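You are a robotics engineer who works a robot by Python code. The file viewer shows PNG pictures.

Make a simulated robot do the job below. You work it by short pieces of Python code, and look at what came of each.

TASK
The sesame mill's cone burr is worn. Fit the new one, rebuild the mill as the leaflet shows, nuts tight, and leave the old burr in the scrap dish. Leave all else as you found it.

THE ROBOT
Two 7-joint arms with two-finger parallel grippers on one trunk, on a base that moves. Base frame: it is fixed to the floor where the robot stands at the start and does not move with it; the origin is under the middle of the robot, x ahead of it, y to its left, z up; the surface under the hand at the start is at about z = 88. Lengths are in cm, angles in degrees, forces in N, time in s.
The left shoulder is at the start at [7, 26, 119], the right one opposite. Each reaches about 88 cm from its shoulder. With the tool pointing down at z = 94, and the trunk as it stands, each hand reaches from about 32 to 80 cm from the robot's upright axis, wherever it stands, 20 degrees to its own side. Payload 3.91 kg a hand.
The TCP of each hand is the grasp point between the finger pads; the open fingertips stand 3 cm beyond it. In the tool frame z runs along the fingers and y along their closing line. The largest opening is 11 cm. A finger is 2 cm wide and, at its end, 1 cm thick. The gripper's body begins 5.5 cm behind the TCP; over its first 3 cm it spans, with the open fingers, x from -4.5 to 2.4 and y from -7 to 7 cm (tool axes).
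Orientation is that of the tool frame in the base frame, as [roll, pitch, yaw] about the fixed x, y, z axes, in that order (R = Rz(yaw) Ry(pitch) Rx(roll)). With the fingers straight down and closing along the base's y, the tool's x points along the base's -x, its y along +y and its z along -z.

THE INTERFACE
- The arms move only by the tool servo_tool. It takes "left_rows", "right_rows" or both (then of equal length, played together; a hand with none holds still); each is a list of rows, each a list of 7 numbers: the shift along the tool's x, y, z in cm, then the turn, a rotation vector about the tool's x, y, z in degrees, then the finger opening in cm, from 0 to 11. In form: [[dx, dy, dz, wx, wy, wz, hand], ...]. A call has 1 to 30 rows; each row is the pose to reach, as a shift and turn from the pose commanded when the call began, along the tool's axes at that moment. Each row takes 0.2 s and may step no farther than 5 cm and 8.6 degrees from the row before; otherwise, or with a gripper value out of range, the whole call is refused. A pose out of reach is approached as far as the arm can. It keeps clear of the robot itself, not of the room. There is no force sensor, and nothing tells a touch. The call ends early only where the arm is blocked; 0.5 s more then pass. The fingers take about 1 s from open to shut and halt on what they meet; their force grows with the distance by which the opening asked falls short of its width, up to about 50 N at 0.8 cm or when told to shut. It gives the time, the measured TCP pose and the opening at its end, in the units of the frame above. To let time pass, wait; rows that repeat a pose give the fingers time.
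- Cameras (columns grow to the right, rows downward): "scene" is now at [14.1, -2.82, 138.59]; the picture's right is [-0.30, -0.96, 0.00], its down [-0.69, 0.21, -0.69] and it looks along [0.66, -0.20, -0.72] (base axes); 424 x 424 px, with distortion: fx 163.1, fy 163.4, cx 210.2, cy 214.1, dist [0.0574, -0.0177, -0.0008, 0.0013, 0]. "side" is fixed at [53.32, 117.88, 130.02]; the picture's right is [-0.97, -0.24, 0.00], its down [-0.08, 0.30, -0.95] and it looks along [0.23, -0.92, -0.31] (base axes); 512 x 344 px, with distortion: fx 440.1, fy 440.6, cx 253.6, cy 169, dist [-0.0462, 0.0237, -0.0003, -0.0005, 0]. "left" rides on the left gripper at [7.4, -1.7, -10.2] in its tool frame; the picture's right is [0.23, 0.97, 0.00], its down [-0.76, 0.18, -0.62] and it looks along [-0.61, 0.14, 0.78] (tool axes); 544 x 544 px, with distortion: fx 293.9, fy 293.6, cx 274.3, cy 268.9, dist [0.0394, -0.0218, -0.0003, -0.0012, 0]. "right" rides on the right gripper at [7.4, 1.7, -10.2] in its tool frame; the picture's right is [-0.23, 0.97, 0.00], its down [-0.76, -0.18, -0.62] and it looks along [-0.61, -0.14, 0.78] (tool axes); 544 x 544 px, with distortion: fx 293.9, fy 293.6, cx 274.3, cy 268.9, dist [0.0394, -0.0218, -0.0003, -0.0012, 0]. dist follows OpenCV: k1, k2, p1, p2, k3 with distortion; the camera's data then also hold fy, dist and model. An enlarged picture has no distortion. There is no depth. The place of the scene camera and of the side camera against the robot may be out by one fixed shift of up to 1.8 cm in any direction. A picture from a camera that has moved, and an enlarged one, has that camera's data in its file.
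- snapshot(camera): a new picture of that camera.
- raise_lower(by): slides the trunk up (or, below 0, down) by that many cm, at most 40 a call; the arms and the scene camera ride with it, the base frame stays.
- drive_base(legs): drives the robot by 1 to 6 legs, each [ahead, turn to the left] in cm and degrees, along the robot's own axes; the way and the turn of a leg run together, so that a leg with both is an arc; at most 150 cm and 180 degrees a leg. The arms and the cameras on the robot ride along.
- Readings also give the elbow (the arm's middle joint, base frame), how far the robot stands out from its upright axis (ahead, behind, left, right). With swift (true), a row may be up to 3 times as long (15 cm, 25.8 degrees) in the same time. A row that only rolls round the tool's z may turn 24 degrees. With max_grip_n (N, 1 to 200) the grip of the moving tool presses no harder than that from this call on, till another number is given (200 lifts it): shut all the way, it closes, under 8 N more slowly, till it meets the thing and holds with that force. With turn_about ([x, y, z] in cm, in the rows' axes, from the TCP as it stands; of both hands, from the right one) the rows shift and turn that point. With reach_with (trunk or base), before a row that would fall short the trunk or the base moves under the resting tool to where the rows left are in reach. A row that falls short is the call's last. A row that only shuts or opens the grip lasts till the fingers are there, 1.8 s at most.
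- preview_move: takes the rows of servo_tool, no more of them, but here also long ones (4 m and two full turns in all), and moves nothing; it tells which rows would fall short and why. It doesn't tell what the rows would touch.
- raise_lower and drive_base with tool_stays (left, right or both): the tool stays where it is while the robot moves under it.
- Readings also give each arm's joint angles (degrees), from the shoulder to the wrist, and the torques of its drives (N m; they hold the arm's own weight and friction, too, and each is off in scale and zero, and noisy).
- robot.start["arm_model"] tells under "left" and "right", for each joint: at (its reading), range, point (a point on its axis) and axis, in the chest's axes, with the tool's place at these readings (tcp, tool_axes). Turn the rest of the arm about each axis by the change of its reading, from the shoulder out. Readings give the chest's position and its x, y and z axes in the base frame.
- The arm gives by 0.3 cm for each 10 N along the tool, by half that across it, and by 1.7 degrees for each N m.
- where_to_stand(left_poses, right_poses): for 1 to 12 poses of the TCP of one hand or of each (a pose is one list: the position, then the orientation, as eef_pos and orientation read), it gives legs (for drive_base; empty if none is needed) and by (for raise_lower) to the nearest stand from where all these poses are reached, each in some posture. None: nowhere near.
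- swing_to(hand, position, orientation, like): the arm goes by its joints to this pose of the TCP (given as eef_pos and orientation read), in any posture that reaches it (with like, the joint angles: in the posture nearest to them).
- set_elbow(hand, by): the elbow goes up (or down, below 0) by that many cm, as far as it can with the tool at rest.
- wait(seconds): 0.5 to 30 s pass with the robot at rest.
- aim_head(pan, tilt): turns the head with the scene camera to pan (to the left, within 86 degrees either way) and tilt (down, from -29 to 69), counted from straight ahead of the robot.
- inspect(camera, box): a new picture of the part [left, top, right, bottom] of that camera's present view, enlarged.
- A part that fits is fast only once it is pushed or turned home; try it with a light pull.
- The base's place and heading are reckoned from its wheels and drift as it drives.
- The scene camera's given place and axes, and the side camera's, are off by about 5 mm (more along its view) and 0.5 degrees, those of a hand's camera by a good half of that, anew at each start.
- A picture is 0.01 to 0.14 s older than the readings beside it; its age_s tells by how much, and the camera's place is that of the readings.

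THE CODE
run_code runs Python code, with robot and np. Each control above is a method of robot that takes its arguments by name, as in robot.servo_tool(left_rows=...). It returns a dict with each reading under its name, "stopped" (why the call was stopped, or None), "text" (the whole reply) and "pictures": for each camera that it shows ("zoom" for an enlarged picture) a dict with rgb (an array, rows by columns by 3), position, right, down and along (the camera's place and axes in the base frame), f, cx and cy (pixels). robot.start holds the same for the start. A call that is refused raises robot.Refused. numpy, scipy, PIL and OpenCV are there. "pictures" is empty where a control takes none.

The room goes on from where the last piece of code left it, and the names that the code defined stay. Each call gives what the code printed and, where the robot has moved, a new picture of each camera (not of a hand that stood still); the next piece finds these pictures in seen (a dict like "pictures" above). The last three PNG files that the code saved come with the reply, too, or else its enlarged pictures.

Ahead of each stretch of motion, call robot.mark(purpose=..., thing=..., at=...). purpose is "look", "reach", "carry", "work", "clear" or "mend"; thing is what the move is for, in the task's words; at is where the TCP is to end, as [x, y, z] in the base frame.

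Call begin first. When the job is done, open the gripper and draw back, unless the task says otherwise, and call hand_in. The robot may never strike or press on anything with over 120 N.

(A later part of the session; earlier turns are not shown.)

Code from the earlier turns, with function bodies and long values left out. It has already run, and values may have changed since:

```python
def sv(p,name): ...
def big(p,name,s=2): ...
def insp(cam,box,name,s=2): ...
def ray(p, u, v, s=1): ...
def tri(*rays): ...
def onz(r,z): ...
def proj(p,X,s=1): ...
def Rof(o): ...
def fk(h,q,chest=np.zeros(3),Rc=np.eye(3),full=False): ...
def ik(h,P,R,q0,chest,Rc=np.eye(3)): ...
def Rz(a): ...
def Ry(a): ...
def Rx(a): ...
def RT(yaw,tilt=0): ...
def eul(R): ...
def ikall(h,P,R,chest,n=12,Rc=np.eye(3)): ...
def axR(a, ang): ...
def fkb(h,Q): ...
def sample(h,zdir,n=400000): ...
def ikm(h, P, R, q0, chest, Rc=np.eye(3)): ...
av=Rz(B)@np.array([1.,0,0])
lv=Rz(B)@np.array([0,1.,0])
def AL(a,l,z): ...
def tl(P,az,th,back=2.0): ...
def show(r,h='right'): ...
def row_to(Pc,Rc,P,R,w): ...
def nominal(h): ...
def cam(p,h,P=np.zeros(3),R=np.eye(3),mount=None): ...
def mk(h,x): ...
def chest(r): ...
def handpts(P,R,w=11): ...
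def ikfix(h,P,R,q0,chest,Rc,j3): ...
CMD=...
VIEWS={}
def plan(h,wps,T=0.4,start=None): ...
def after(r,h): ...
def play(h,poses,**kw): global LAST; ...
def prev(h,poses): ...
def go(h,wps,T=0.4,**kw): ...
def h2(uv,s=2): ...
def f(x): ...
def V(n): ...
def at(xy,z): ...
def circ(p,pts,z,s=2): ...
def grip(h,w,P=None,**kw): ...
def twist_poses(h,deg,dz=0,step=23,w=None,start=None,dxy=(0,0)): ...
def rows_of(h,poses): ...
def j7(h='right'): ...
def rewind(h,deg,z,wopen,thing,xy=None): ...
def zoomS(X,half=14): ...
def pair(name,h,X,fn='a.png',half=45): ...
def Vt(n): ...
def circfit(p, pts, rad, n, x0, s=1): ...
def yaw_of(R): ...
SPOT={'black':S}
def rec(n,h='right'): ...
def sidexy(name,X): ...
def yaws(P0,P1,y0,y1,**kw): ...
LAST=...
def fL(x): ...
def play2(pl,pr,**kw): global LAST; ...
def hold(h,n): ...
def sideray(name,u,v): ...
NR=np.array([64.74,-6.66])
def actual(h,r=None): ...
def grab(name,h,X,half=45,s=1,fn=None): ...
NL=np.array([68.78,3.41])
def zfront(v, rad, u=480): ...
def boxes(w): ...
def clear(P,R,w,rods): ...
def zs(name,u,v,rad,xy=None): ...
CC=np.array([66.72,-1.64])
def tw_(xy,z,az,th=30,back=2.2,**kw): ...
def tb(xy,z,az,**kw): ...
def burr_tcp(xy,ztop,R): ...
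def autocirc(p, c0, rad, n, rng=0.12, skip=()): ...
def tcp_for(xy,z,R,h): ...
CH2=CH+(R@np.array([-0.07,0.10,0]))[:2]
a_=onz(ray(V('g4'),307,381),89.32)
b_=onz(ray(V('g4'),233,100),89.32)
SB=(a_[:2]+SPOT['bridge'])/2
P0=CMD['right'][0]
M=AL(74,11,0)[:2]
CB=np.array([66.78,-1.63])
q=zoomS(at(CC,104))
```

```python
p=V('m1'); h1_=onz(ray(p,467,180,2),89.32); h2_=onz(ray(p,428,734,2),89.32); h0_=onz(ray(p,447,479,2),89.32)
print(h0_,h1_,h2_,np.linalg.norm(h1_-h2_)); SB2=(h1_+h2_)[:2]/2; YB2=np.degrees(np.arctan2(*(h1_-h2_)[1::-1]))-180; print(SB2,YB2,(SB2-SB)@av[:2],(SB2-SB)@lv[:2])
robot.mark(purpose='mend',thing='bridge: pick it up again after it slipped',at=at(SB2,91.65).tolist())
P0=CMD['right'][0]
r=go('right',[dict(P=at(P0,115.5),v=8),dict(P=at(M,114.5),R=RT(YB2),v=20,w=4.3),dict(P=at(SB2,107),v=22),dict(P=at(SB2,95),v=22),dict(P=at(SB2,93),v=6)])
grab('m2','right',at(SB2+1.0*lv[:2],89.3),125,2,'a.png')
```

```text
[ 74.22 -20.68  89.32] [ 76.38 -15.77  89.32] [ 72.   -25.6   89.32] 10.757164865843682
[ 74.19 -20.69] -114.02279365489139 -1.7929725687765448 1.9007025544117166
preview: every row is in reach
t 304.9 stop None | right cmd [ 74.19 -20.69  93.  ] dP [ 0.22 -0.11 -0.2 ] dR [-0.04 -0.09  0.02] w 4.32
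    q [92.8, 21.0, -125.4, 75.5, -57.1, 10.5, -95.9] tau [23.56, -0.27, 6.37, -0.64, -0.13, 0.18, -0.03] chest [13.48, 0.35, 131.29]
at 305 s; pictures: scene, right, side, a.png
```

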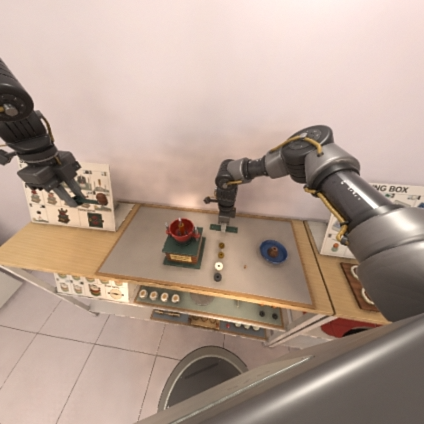

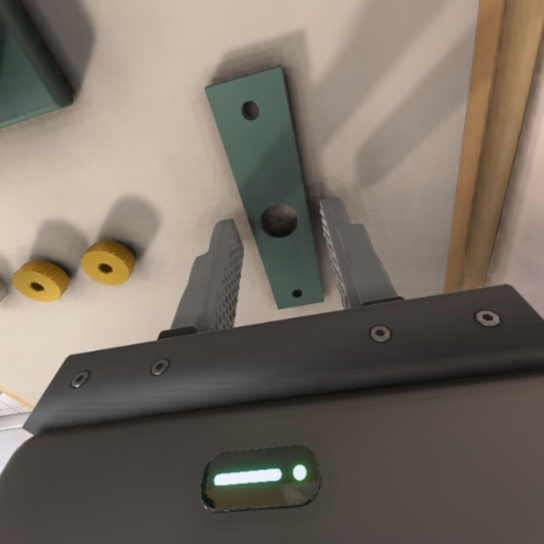

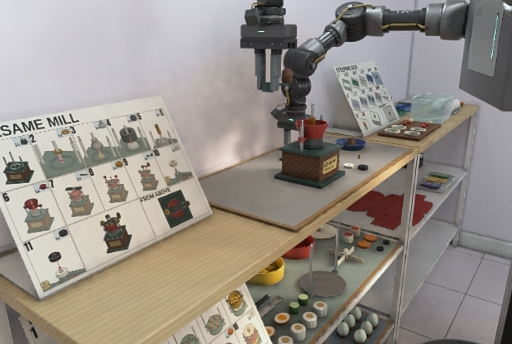

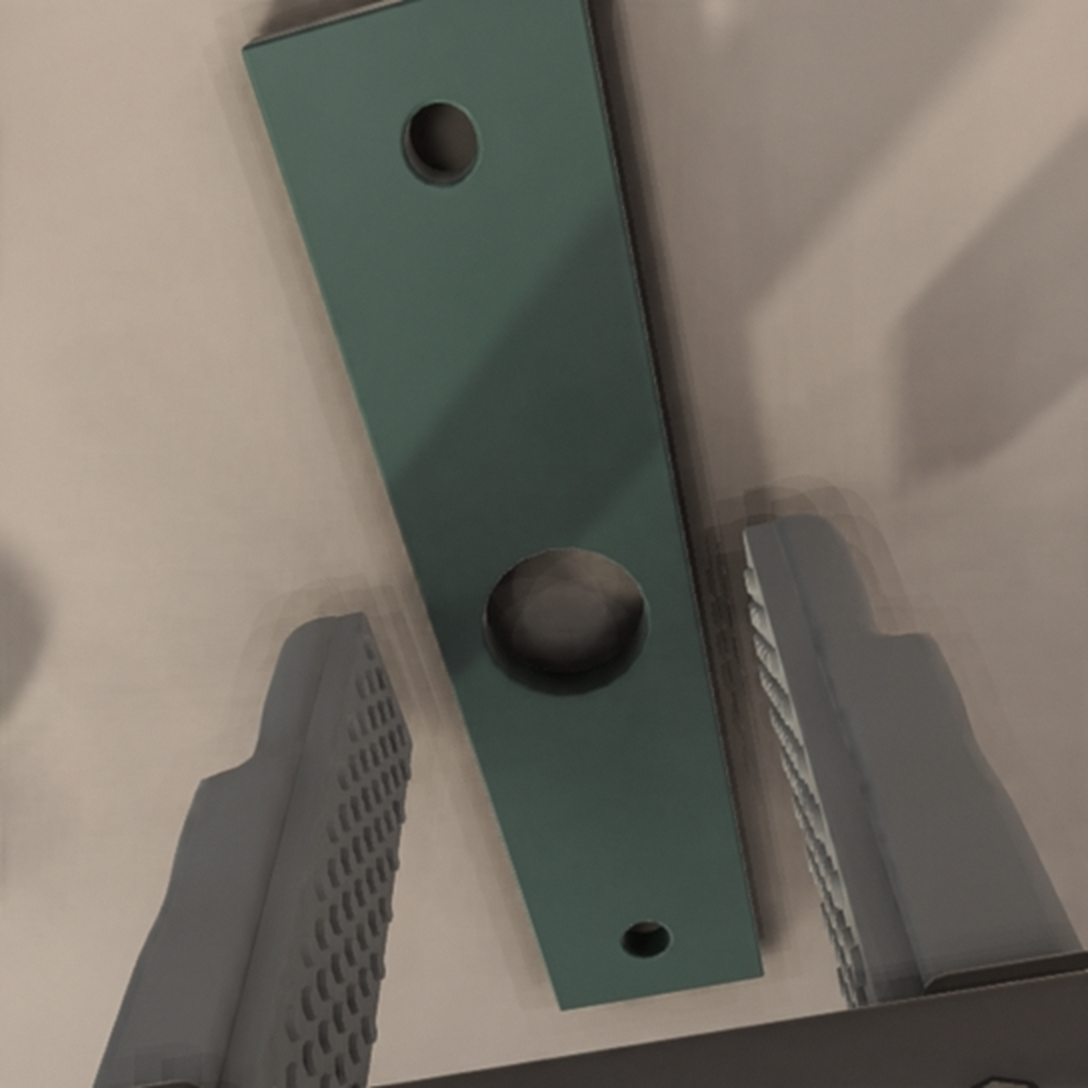

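```python
p=Vt('m2')
for z in (3.4,3.5,3.6,3.7):
    a_,b_,c_=[onz(ray(p,*uv,2),z) for uv in[(441,143),(646,939),(566,621)]]; print(z,a_,b_,c_,round(np.linalg.norm(a_-b_),3))
print('mill stud spacing',np.linalg.norm(NL-NR))
for nm,uv1,uv2,s in [('g2',(468,198),(617,757),2),('g3',(230,104),(305,382),1),('j1',(465,204),(611,764),2),('m2',(441,143),(566,621),2)]:
    print(nm,[round(np.linalg.norm(onz(ray(Vt(nm),*uv1,s),z)-onz(ray(Vt(nm),*uv2,s),z)),3) for z in (2.4,2.6,2.8,3.5)])
```

```text
3.4 [ 5.43 -0.02  3.4 ] [-5.32 -0.03  3.4 ] [ 0.09 -0.    3.4 ] 10.751
3.5 [ 5.41 -0.03  3.5 ] [-5.42 -0.04  3.5 ] [ 0.03 -0.02  3.5 ] 10.829
3.6 [ 5.4  -0.04  3.6 ] [-5.51 -0.06  3.6 ] [-0.02 -0.03  3.6 ] 10.907
3.7 [ 5.38 -0.06  3.7 ] [-5.6  -0.07  3.7 ] [-0.08 -0.04  3.7 ] 10.984
mill stud spacing 10.850184330231448
g2 [np.float64(5.264), np.float64(5.346), np.float64(5.428), np.float64(5.716)]
g3 [np.float64(5.235), np.float64(5.317), np.float64(5.398), np.float64(5.684)]
j1 [np.float64(5.275), np.float64(5.358), np.float64(5.44), np.float64(5.728)]
m2 [np.float64(4.953), np.float64(5.031), np.float64(5.108), np.float64(5.379)]
at 305 s; pictures: none, as the robot has not moved
```

```python
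R=CMD['right'][1]; P=at(SB2,91.72)
ps=plan('right',[dict(P=P,v=3)]); ps.append((P,R,0))
r=play('right',ps,max_grip_n=22)
grab('m3','right',at(SB2+1.0*lv[:2],89.3),135,2,'a.png')
```

```text
t 306.8 stop None | right cmd [ 74.19 -20.69  91.72] dP [ 0.1  -0.13  0.06] dR [ 0.09 -0.04  0.02] w 3.18
    q [91.6, 20.5, -125.6, 74.1, -56.3, 10.5, -96.5] tau [21.01, -0.17, 5.39, -0.32, 0.13, -0.05, 0.1] chest [13.34, 0.45, 131.3]
at 307 s; pictures: scene, right, side, a.png
```

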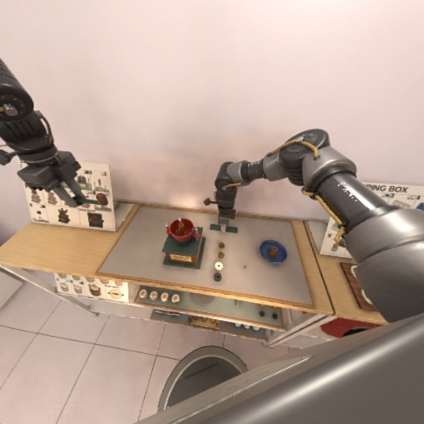

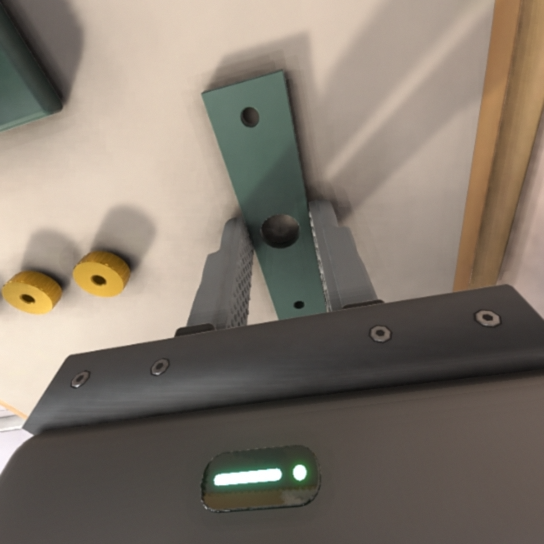

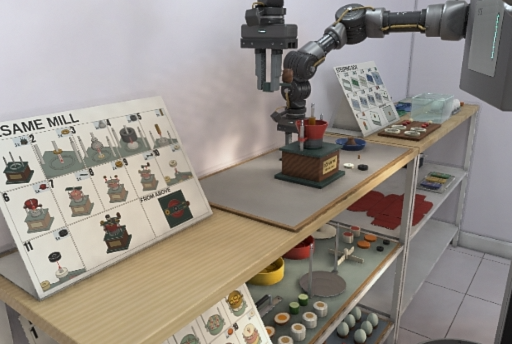

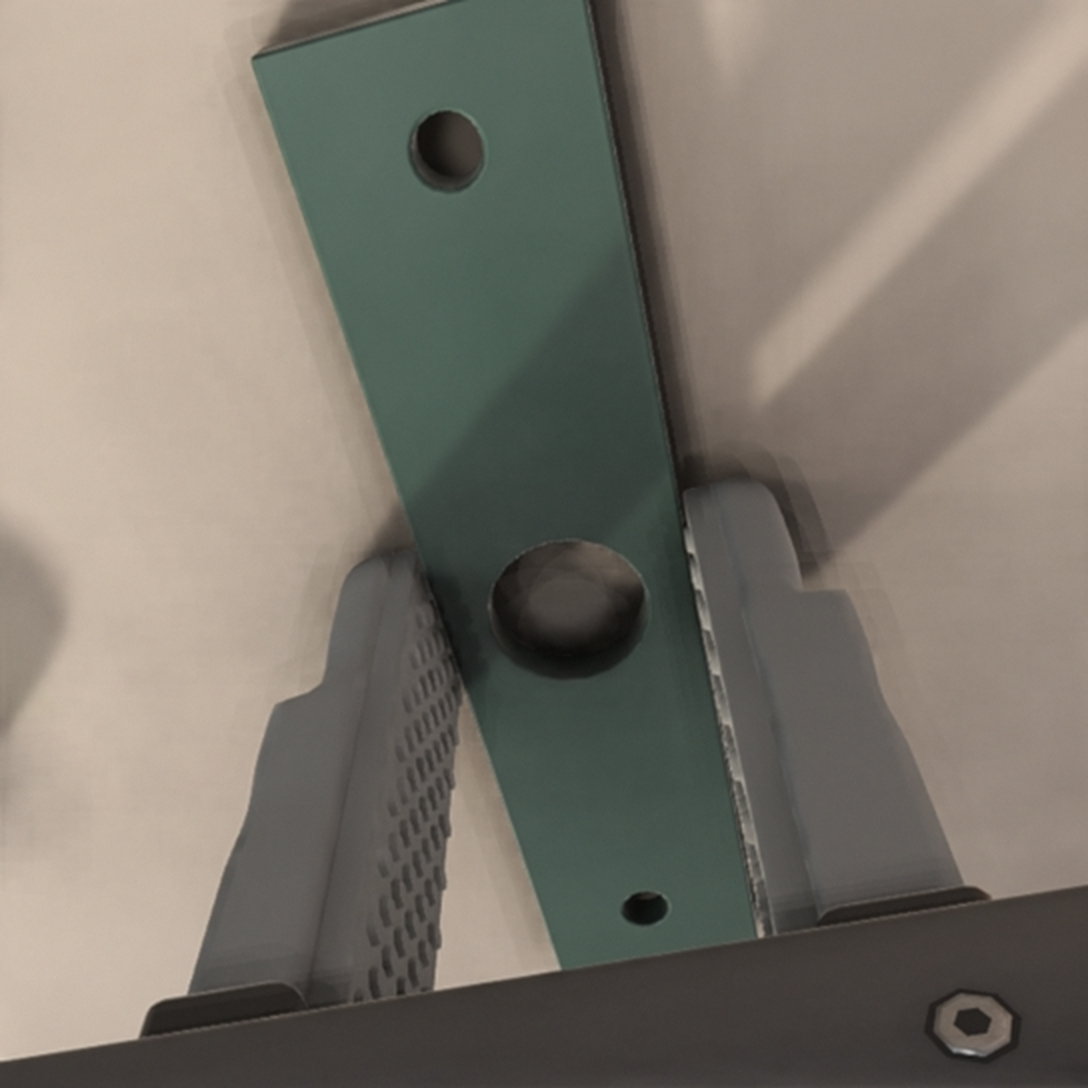

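```python
def bridge_in_hand(nm,uvL,uvR,s=2):
    p=Vt(nm); zz=np.linspace(2,4,201); d=[abs(np.linalg.norm(onz(ray(p,*uvL,s),z)-onz(ray(p,*uvR,s),z))-10.82) for z in zz]; z=zz[np.argmin(d)]
    return onz(ray(p,*uvL,s),z),onz(ray(p,*uvR,s),z)
print(bridge_in_hand('m3',(447,151),(645,908)))
robot.mark(purpose='carry',thing='bridge',at=at(CB,107.7).tolist())
r=play('right',plan('right',[dict(P=at(SB2,94),v=4)]))
p=robot.inspect(camera='right',box=[135,80,405,350])['pictures']['zoom']
g=grab('m4','right',at(SB2+1.0*lv[:2],89.3+2.28),135,2,'a.png')
```

```text
(array([ 5.34, -0.01,  2.52]), array([-5.48, -0.02,  2.52]))
t 308.3 stop None | right cmd [ 74.19 -20.69  94.  ] dP [ 0.19 -0.09 -0.22] dR [ 0.09 -0.04  0.02] w 3.18
    q [93.8, 21.2, -124.9, 76.0, -58.0, 11.1, -95.9] tau [23.73, -0.11, 6.46, -1.31, -0.13, 0.13, 0.01] chest [13.37, 0.31, 131.34]
at 308 s; pictures: scene, right, side, a.png
```

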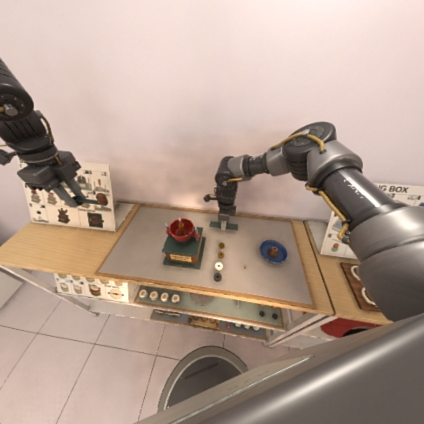

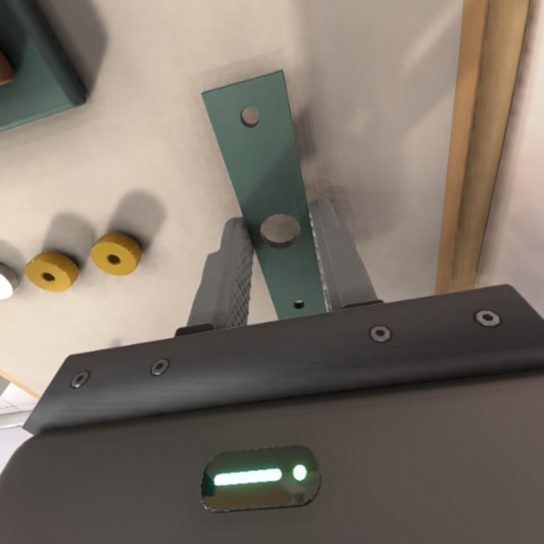

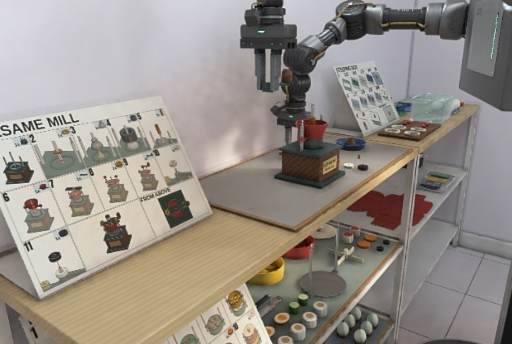

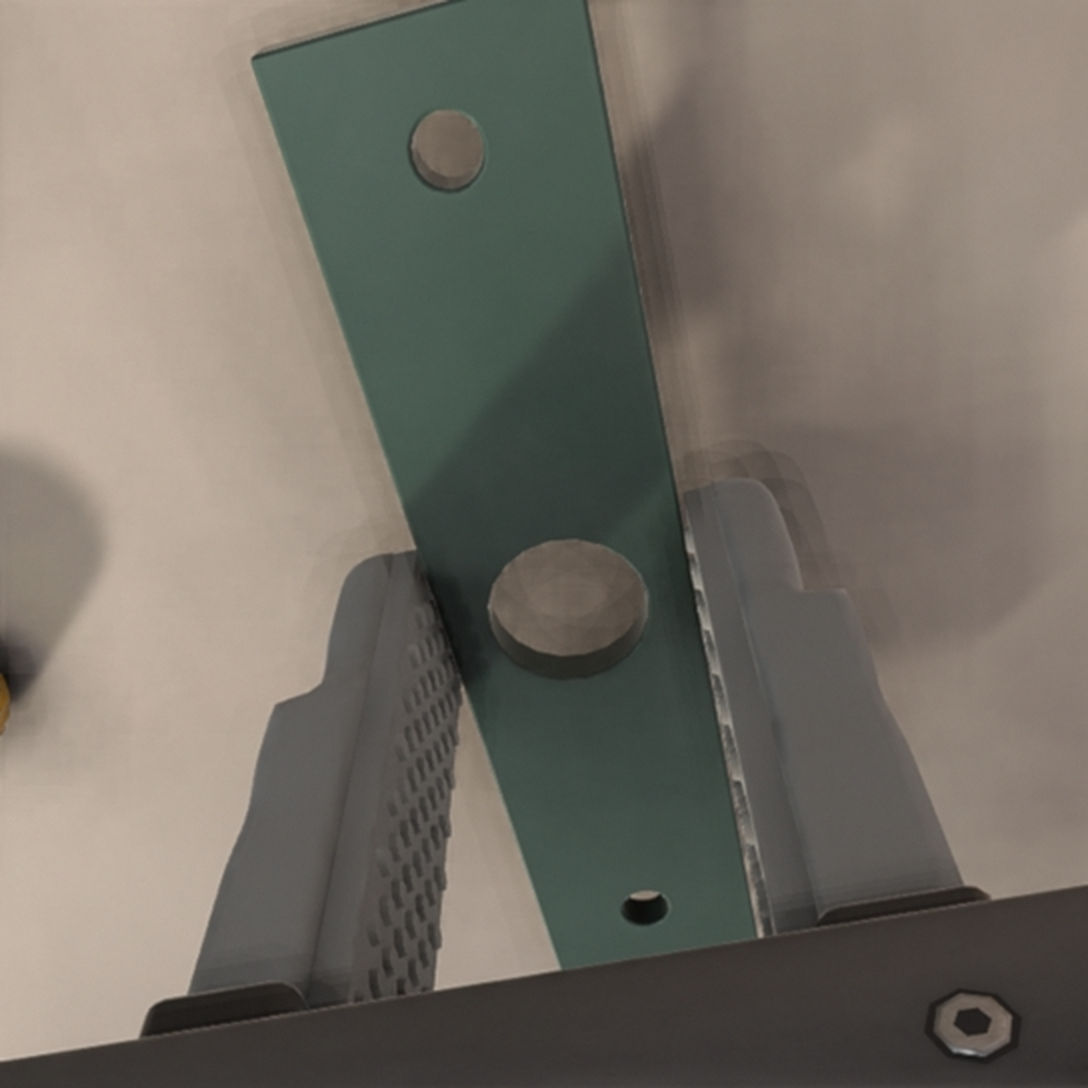

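```python
CMD['right'][0]=CMD['right'][0]+np.array([0.17,-0.09,-0.17])
hb=np.array([-0.07,-0.015,0]); RB=RT(-112.1)
CB=tcp_for(np.array([66.74,-1.635]),0,RB,hb)[:2]; print(CB)
P0=CMD['right'][0]; M=AL(73,12,0)[:2]
r=go('right',[dict(P=at(P0,108),v=16),dict(P=at(M,115),v=16,R=RB),dict(P=at(CB,115.8),v=15),dict(P=at(CB,114),v=6)])
assert r['right_gripper_width']>3.0
r=play('right',plan('right',[dict(P=at(CB,109.75),v=5)]))
grab('j2','right',at(CC+0.5*lv[:2],107),135,2,'b.png')
pair('j2b','right',at(NL,106.3),half=45)
q=zoomS(at(CC,107)); VIEWS['j2S']=q; big(q,'c.png',2)
```

```text
[66.78 -1.58]
preview: every row is in reach
t 311.8 stop None | right cmd [ 66.78  -1.58 114.  ] dP [-0.09  0.34 -0.15] dR [ 0.15 -0.17 -0.1 ] w 3.18
    q [113.9, 4.2, -110.9, 89.6, -70.9, 23.8, -69.4] tau [21.43, 1.92, 7.09, -2.41, -0.07, 0.03, 0.07] chest [13.37, 0.32, 131.33]
t 313.6 stop None | right cmd [ 66.78  -1.58 109.75] dP [ 0.21 -0.08  0.  ] dR [ 0.15 -0.17 -0.1 ] w 3.18
    q [110.3, 4.1, -113.7, 90.1, -67.6, 20.0, -68.6] tau [22.02, 2.24, 7.44, -1.71, -0.09, 0.04, -0.01] chest [13.36, 0.32, 131.32]
at 314 s; pictures: scene, right, side, b.png, a.png, c.png
```

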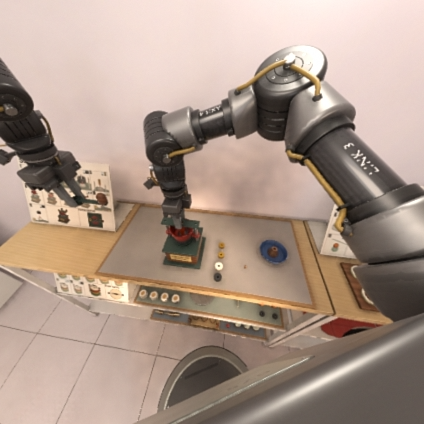

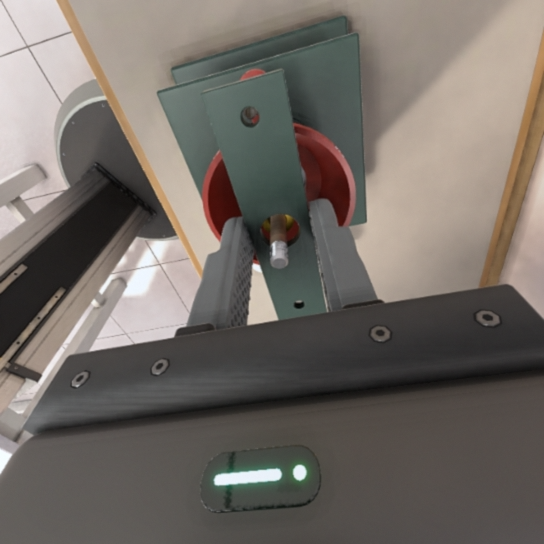

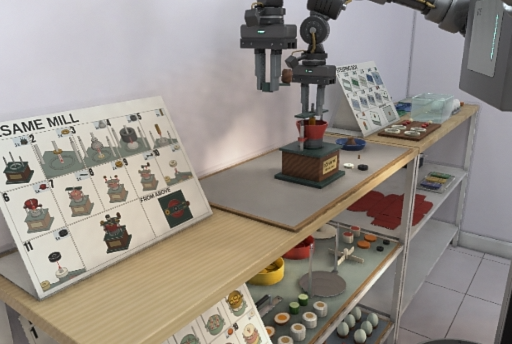

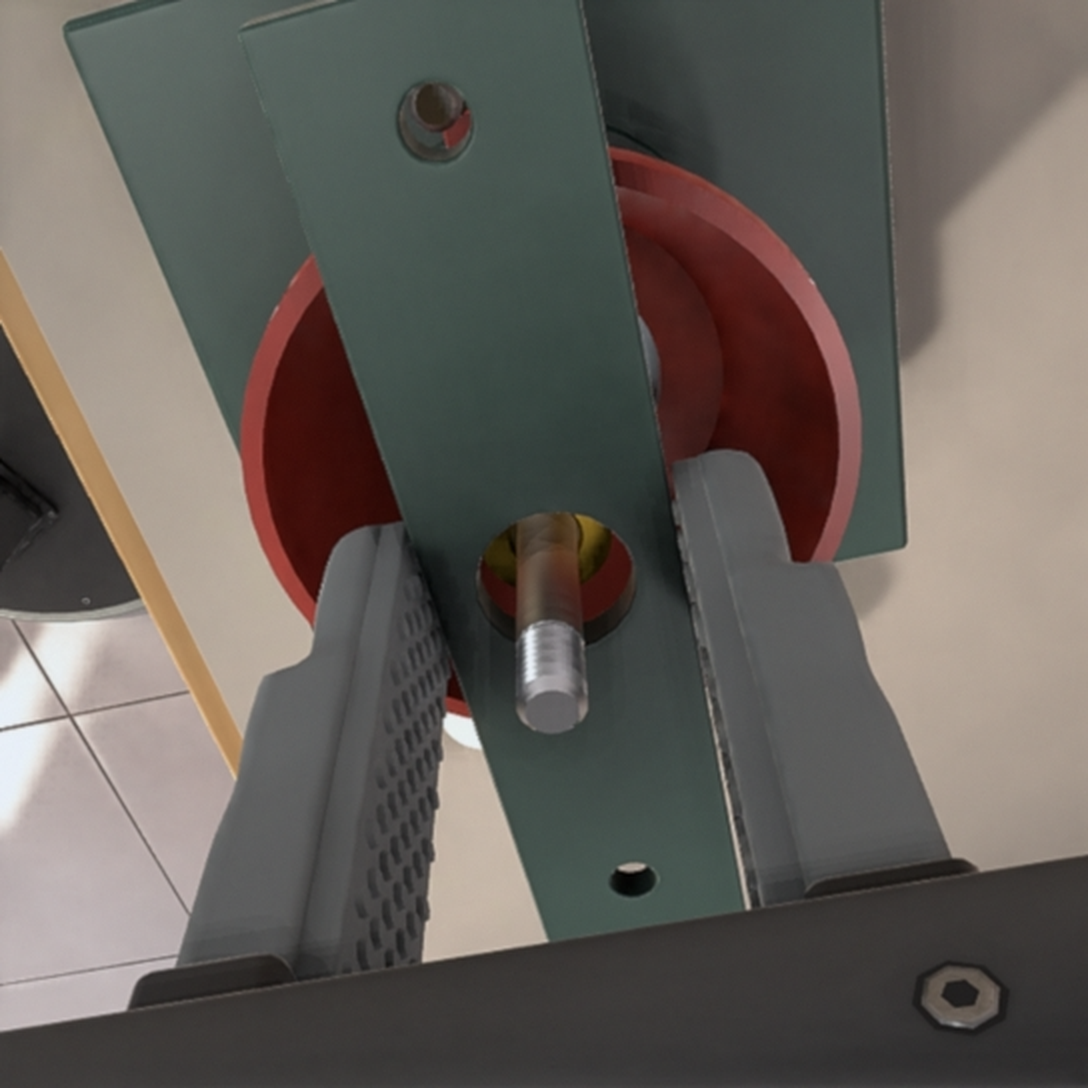

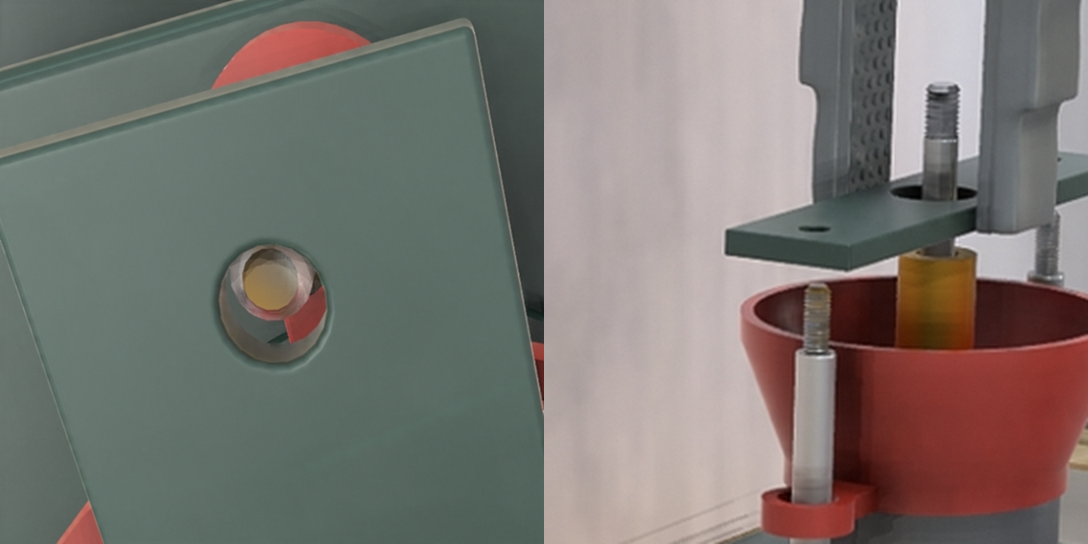

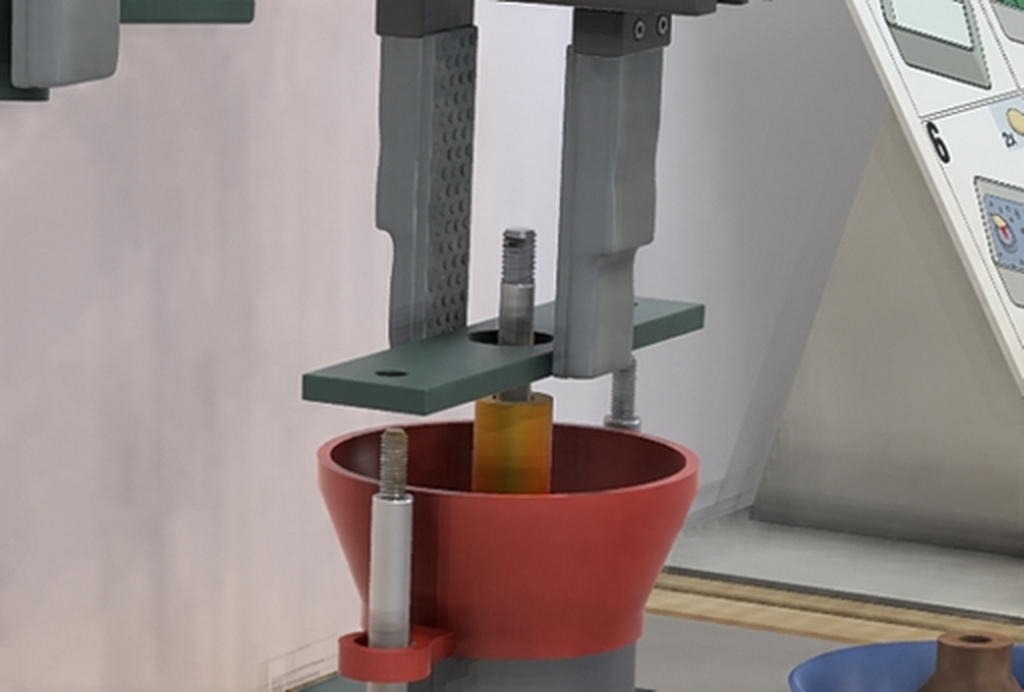

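```python
za=109.78
p=Vt('j2b'); hole=onz(ray(p,273,304),2.52); stud=onz(ray(p,269,283),za-106.08); print('hole',hole,'stud',stud,stud-hole)
p=Vt('j2'); ch_=onz(ray(p,556,579,2),2.52); sh=onz(ray(p,551,710,2),za-109.8); print('centre',ch_,'shaft',sh,sh-ch_, 'far hole',onz(ray(p,633,879,2),2.52))
print('sleeve top',circ(p,[(486,560),(612,545),(500,578),(600,570)],za-105.96,2))
```

```text
hole [5.35 0.01 2.52] stud [ 5.28 -0.12  3.7 ] [-0.07 -0.13  1.18]
centre [0.01 0.01 2.52] shaft [-0.1  -0.11 -0.02] [-0.1  -0.12 -2.54] far hole [-5.46 -0.01  2.52]
sleeve top (array([-0.11, -0.12]), np.float64(0.893), np.float64(0.001))
at 314 s; pictures: none, as the robot has not moved
```

```python
R=CMD['right'][1]; CB2=CB+(R@np.array([-0.06,-0.11,0]))[:2]; print(CB2)
r=play('right',plan('right',[dict(P=at(CB2,109.3),v=2)]))
assert r['right_gripper_width']>3.0
pair('j3b','right',at(NL,106.3),half=45)
grab('j3','right',at(CC,107),60,1,'b.png')
```

```text
[66.66 -1.59]
t 314.4 stop None | right cmd [ 66.66  -1.59 109.3 ] dP [ 0.09  0.07 -0.07] dR [ 0.15 -0.17 -0.1 ] w 3.18
    q [109.8, 4.1, -113.8, 90.4, -67.4, 19.4, -68.4] tau [21.48, 1.81, 7.12, -1.9, -0.06, 0.01, 0.05] chest [13.38, 0.32, 131.32]
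at 314 s; pictures: scene, right, side, a.png, b.png
```

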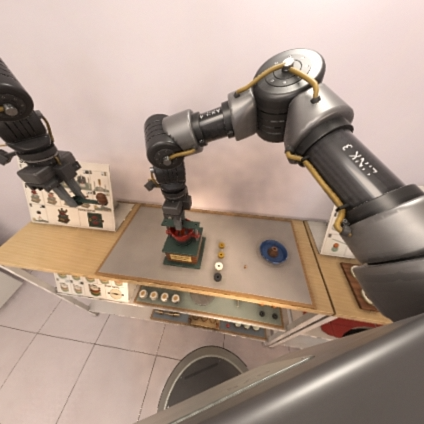

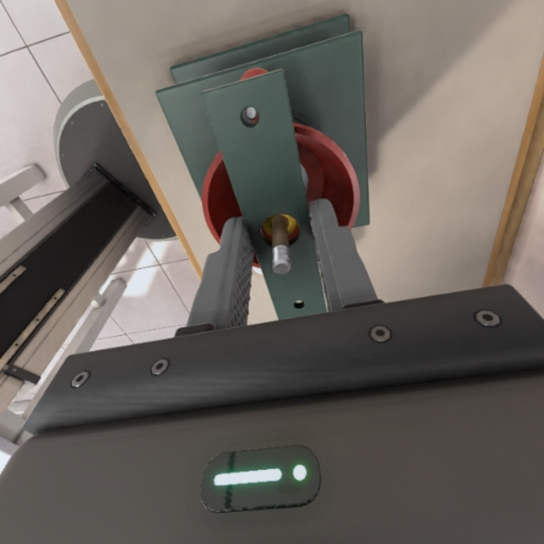

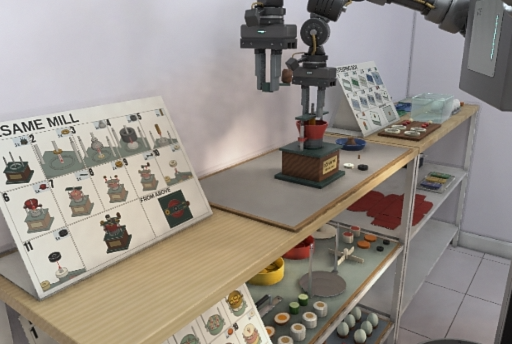

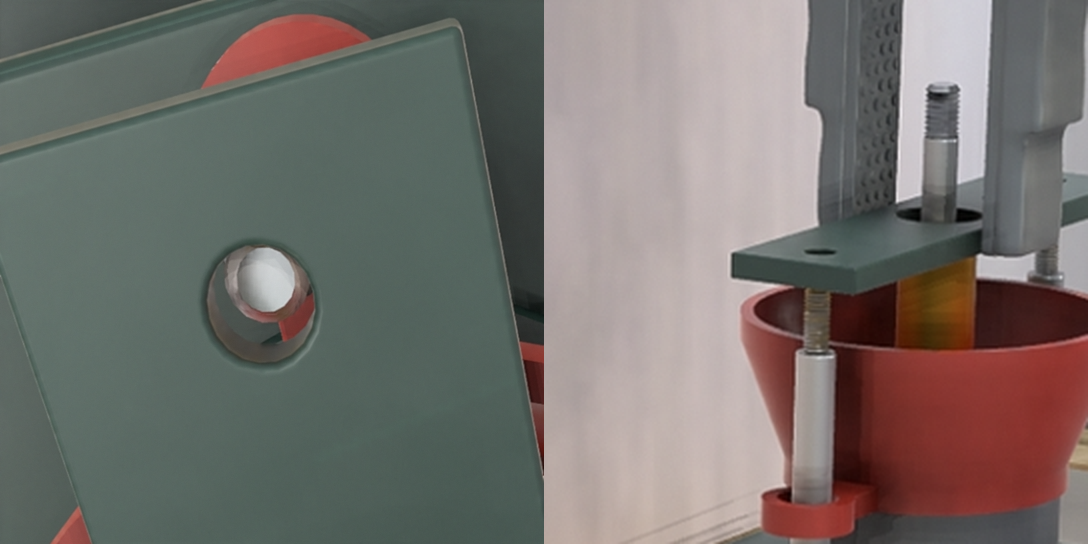

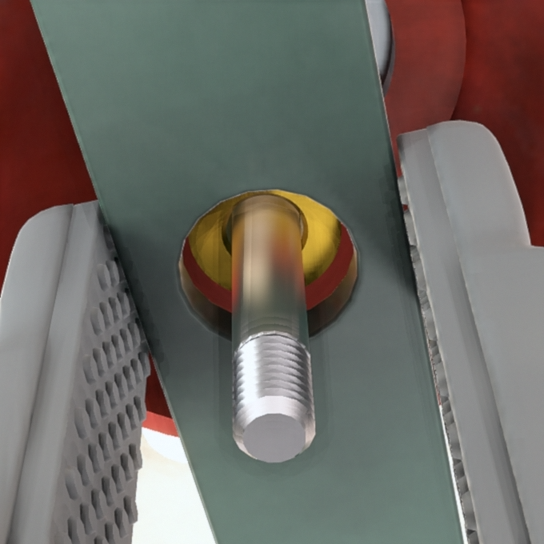

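```python
za=109.25
p=Vt('j3b'); d1=onz(ray(p,266,283),za-106.08)-onz(ray(p,261,304),2.52)
p=Vt('j3'); c=circ(p,[(188,245),(200,280),(344,240),(328,272),(215,293)],za-105.96,1); d2=c[0]-onz(ray(p,268,266),2.52)[:2]+[0.05,0]
print(d1,c,d2,onz(ray(p,273,437),za-109.8))
d=(d1[:2]+d2)/2; assert np.linalg.norm(d)<0.15
CB3=CB2+(R@np.array([d[0],d[1],0]))[:2]*0.7
r=play('right',plan('right',[dict(P=at(CB3,108.7),v=1.5),dict(P=at(CB3,107.78),v=2.5)]))
pair('j4','right',at(CC,105.3),half=110)
```

```text
[ 0.   -0.01  0.65] (array([-0.13, -0.05]), np.float64(0.913), np.float64(0.034)) [-0.06 -0.06] [-0.03  0.01 -0.55]
t 316.1 stop None | right cmd [ 66.62  -1.6  107.78] dP [ 0.16  0.02 -0.06] dR [ 0.15 -0.17 -0.1 ] w 3.18
    q [108.1, 3.9, -114.5, 90.1, -66.6, 17.8, -68.4] tau [22.28, 0.67, 7.03, -1.81, -0.21, 0.2, -0.01] chest [13.35, 0.31, 131.32]
at 316 s; pictures: scene, right, side, a.png
```

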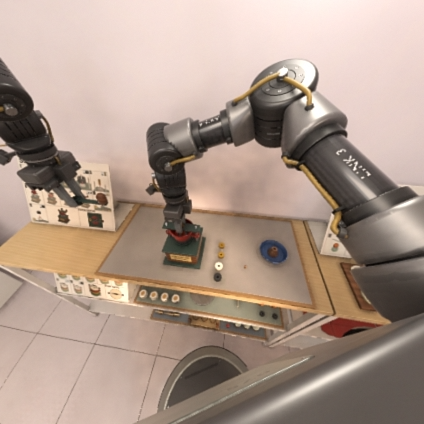

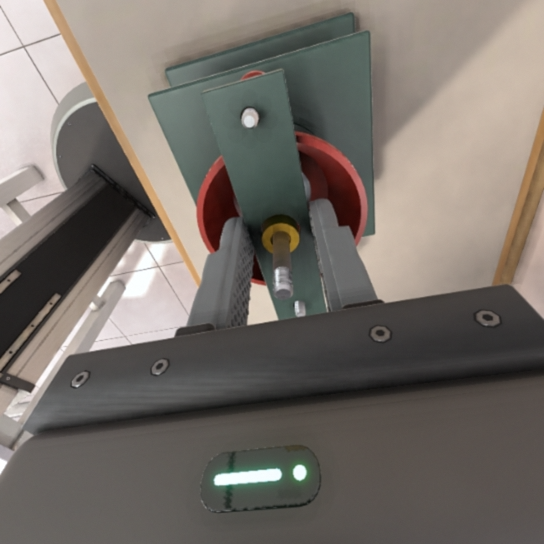

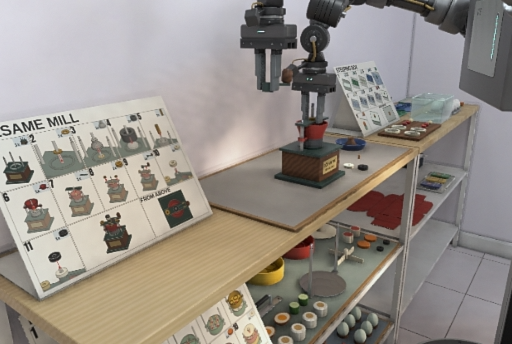

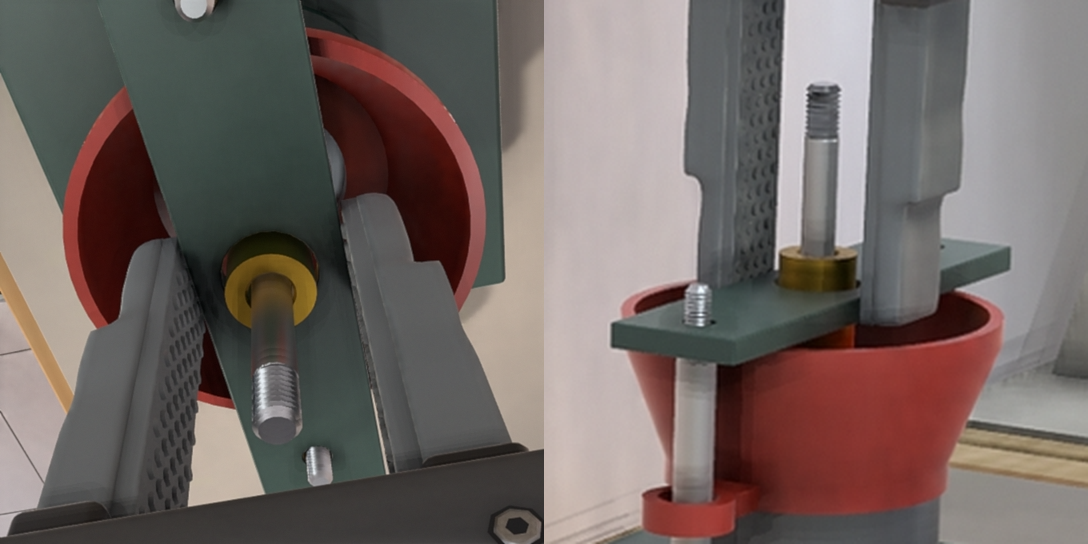

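```python
SN=onz(ray(V('q9'),279,283),89.92)[:2]; print(SN,SPOT['nutL'])
robot.mark(purpose='clear',thing='bridge',at=at(CB3,115).tolist())
r=grip('right',4.3); P0=CMD['right'][0]
robot.mark(purpose='reach',thing='left brass nut',at=at(SN,92.1).tolist())
M=AL(65.5,13,0)[:2]
r=go('right',[dict(P=at(P0,114.8),v=12),dict(P=at(M,114.5),R=RT(-82),v=20,w=3.7),dict(P=at(SN,108),R=RT(-58),v=22),dict(P=at(SN,95),R=RT(-32),v=22),dict(P=at(SN,92.1),v=6)])
grab('a1','right',at(SN,90),45,1,'a.png')
q=zoomS(at(CC,105.3)); big(q,'b.png',2)
```

```text
[ 65.   -17.02] [ 64.95 -17.11]
t 316.9 stop None | right cmd [ 66.62  -1.6  107.78] dP [ 0.01  0.11 -0.09] dR [ 0.05 -0.13 -0.1 ] w 4.27
    q [108.2, 3.8, -114.4, 90.1, -66.7, 17.9, -68.3] tau [21.48, 1.5, 6.68, -1.18, -0.11, 0.07, 0.06] chest [13.35, 0.32, 131.32]
preview: every row is in reach
t 321.0 stop None | right cmd [ 65.   -17.02  92.1 ] dP [0.09 0.07 0.02] dR [ 0.2  -0.24  0.1 ] w 3.77
    q [97.1, 20.3, -131.9, 99.3, -49.8, 0.6, -158.1] tau [20.71, -1.06, 6.23, 0.45, -0.07, 0.01, 0.09] chest [13.34, 0.29, 131.29]
at 321 s; pictures: scene, right, side, a.png, b.png
```

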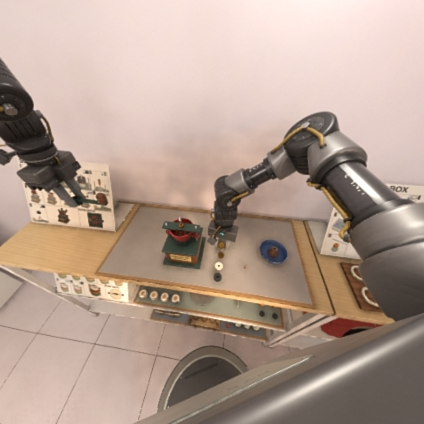

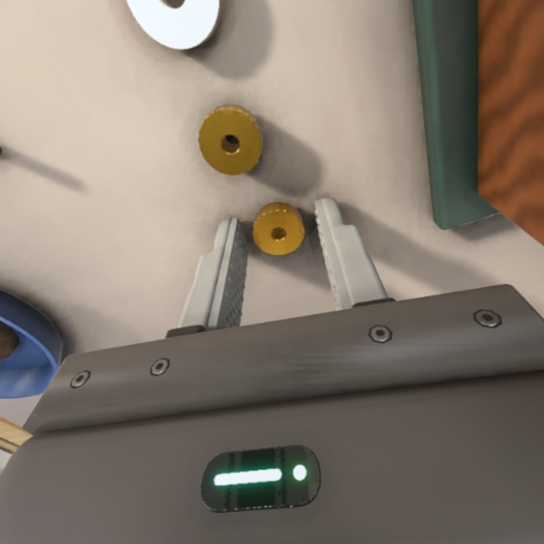

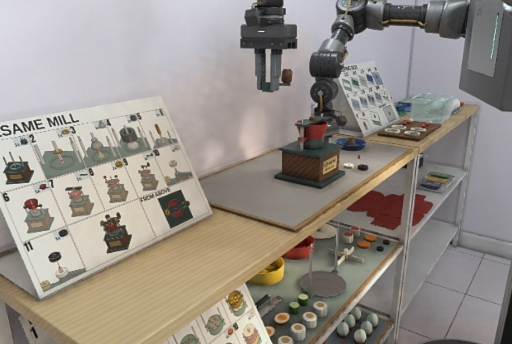

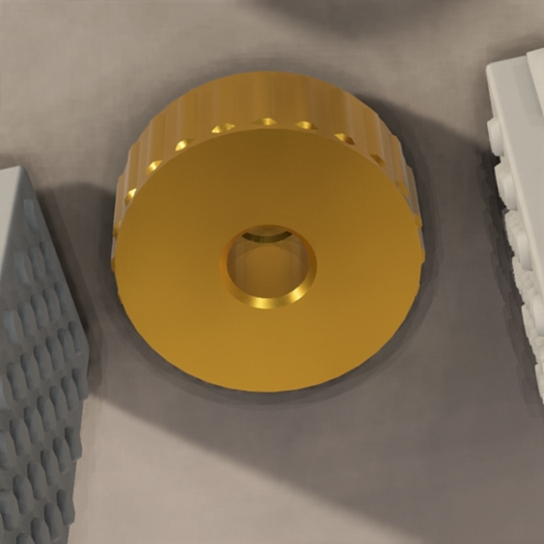

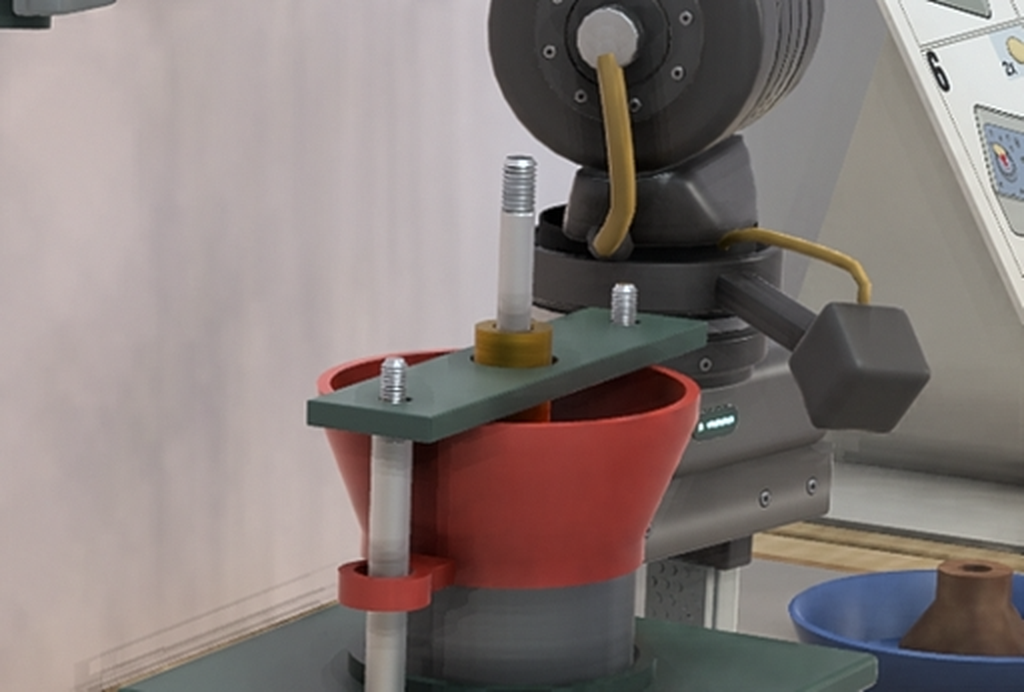

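```python
hN=onz(ray(Vt('a1'),268,267),2.18); print(hN)
R=CMD['right'][1]; SN2=SN+(R@np.array([hN[0],hN[1],0]))[:2]
r=grip('right',0,at(SN2,92.1),max_grip_n=45)
grab('a2','right',at(SN2,90),45,1,'b.png')
NL=np.array([68.76,3.39]); RL=RT(-20)
robot.mark(purpose='carry',thing='left brass nut',at=at(NL,109.1).tolist())
M=AL(66.5,14,0)[:2]
r=go('right',[dict(P=at(SN2,94.5),v=8),dict(P=at(SN2,109),v=22),dict(P=at(M,115),R=RT(-28),v=22),dict(P=at(NL,115.3),R=RL,v=20),dict(P=at(NL,112),v=10)])
assert r['right_gripper_width']>2.1
r=play('right',plan('right',[dict(P=at(NL,109.85),v=4)]))
pair('a3','right',at(NL,107),half=60)
grab('a3b','right',at((NL+CC)/2,107),140,2,'c.png')
```

```text
[ 0.01 -0.08  2.18]
t 321.8 stop None | right cmd [ 64.95 -17.08  92.1 ] dP [ 0.16  0.16 -0.02] dR [ 0.2  -0.24  0.1 ] w 2.27
    q [97.0, 20.3, -131.9, 99.3, -49.8, 0.6, -158.1] tau [21.05, -0.76, 6.44, 0.19, -0.17, 0.12, 0.07] chest [13.36, 0.31, 131.29]
preview: every row is in reach
t 325.2 stop None | right cmd [ 68.76   3.39 112.  ] dP [ 0.26 -0.13 -0.18] dR [-0.07 -0.19 -0.4 ] w 2.27
    q [115.7, -6.3, -122.6, 78.7, -59.7, 31.5, -160.3] tau [21.15, 4.0, 5.63, -3.06, 0.0, 0.03, 0.1] chest [13.35, 0.41, 131.2]
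t 326.5 stop None | right cmd [ 68.76   3.39 109.85] dP [ 0.02 -0.02 -0.2 ] dR [-0.16 -0.15 -0.4 ] w 2.27
    q [113.4, -6.5, -123.3, 78.9, -58.7, 29.3, -159.7] tau [21.46, 3.37, 5.9, -2.93, -0.08, 0.04, 0.08] chest [13.33, 0.4, 131.13]
at 326 s; pictures: scene, right, side, b.png, a.png, c.png
```

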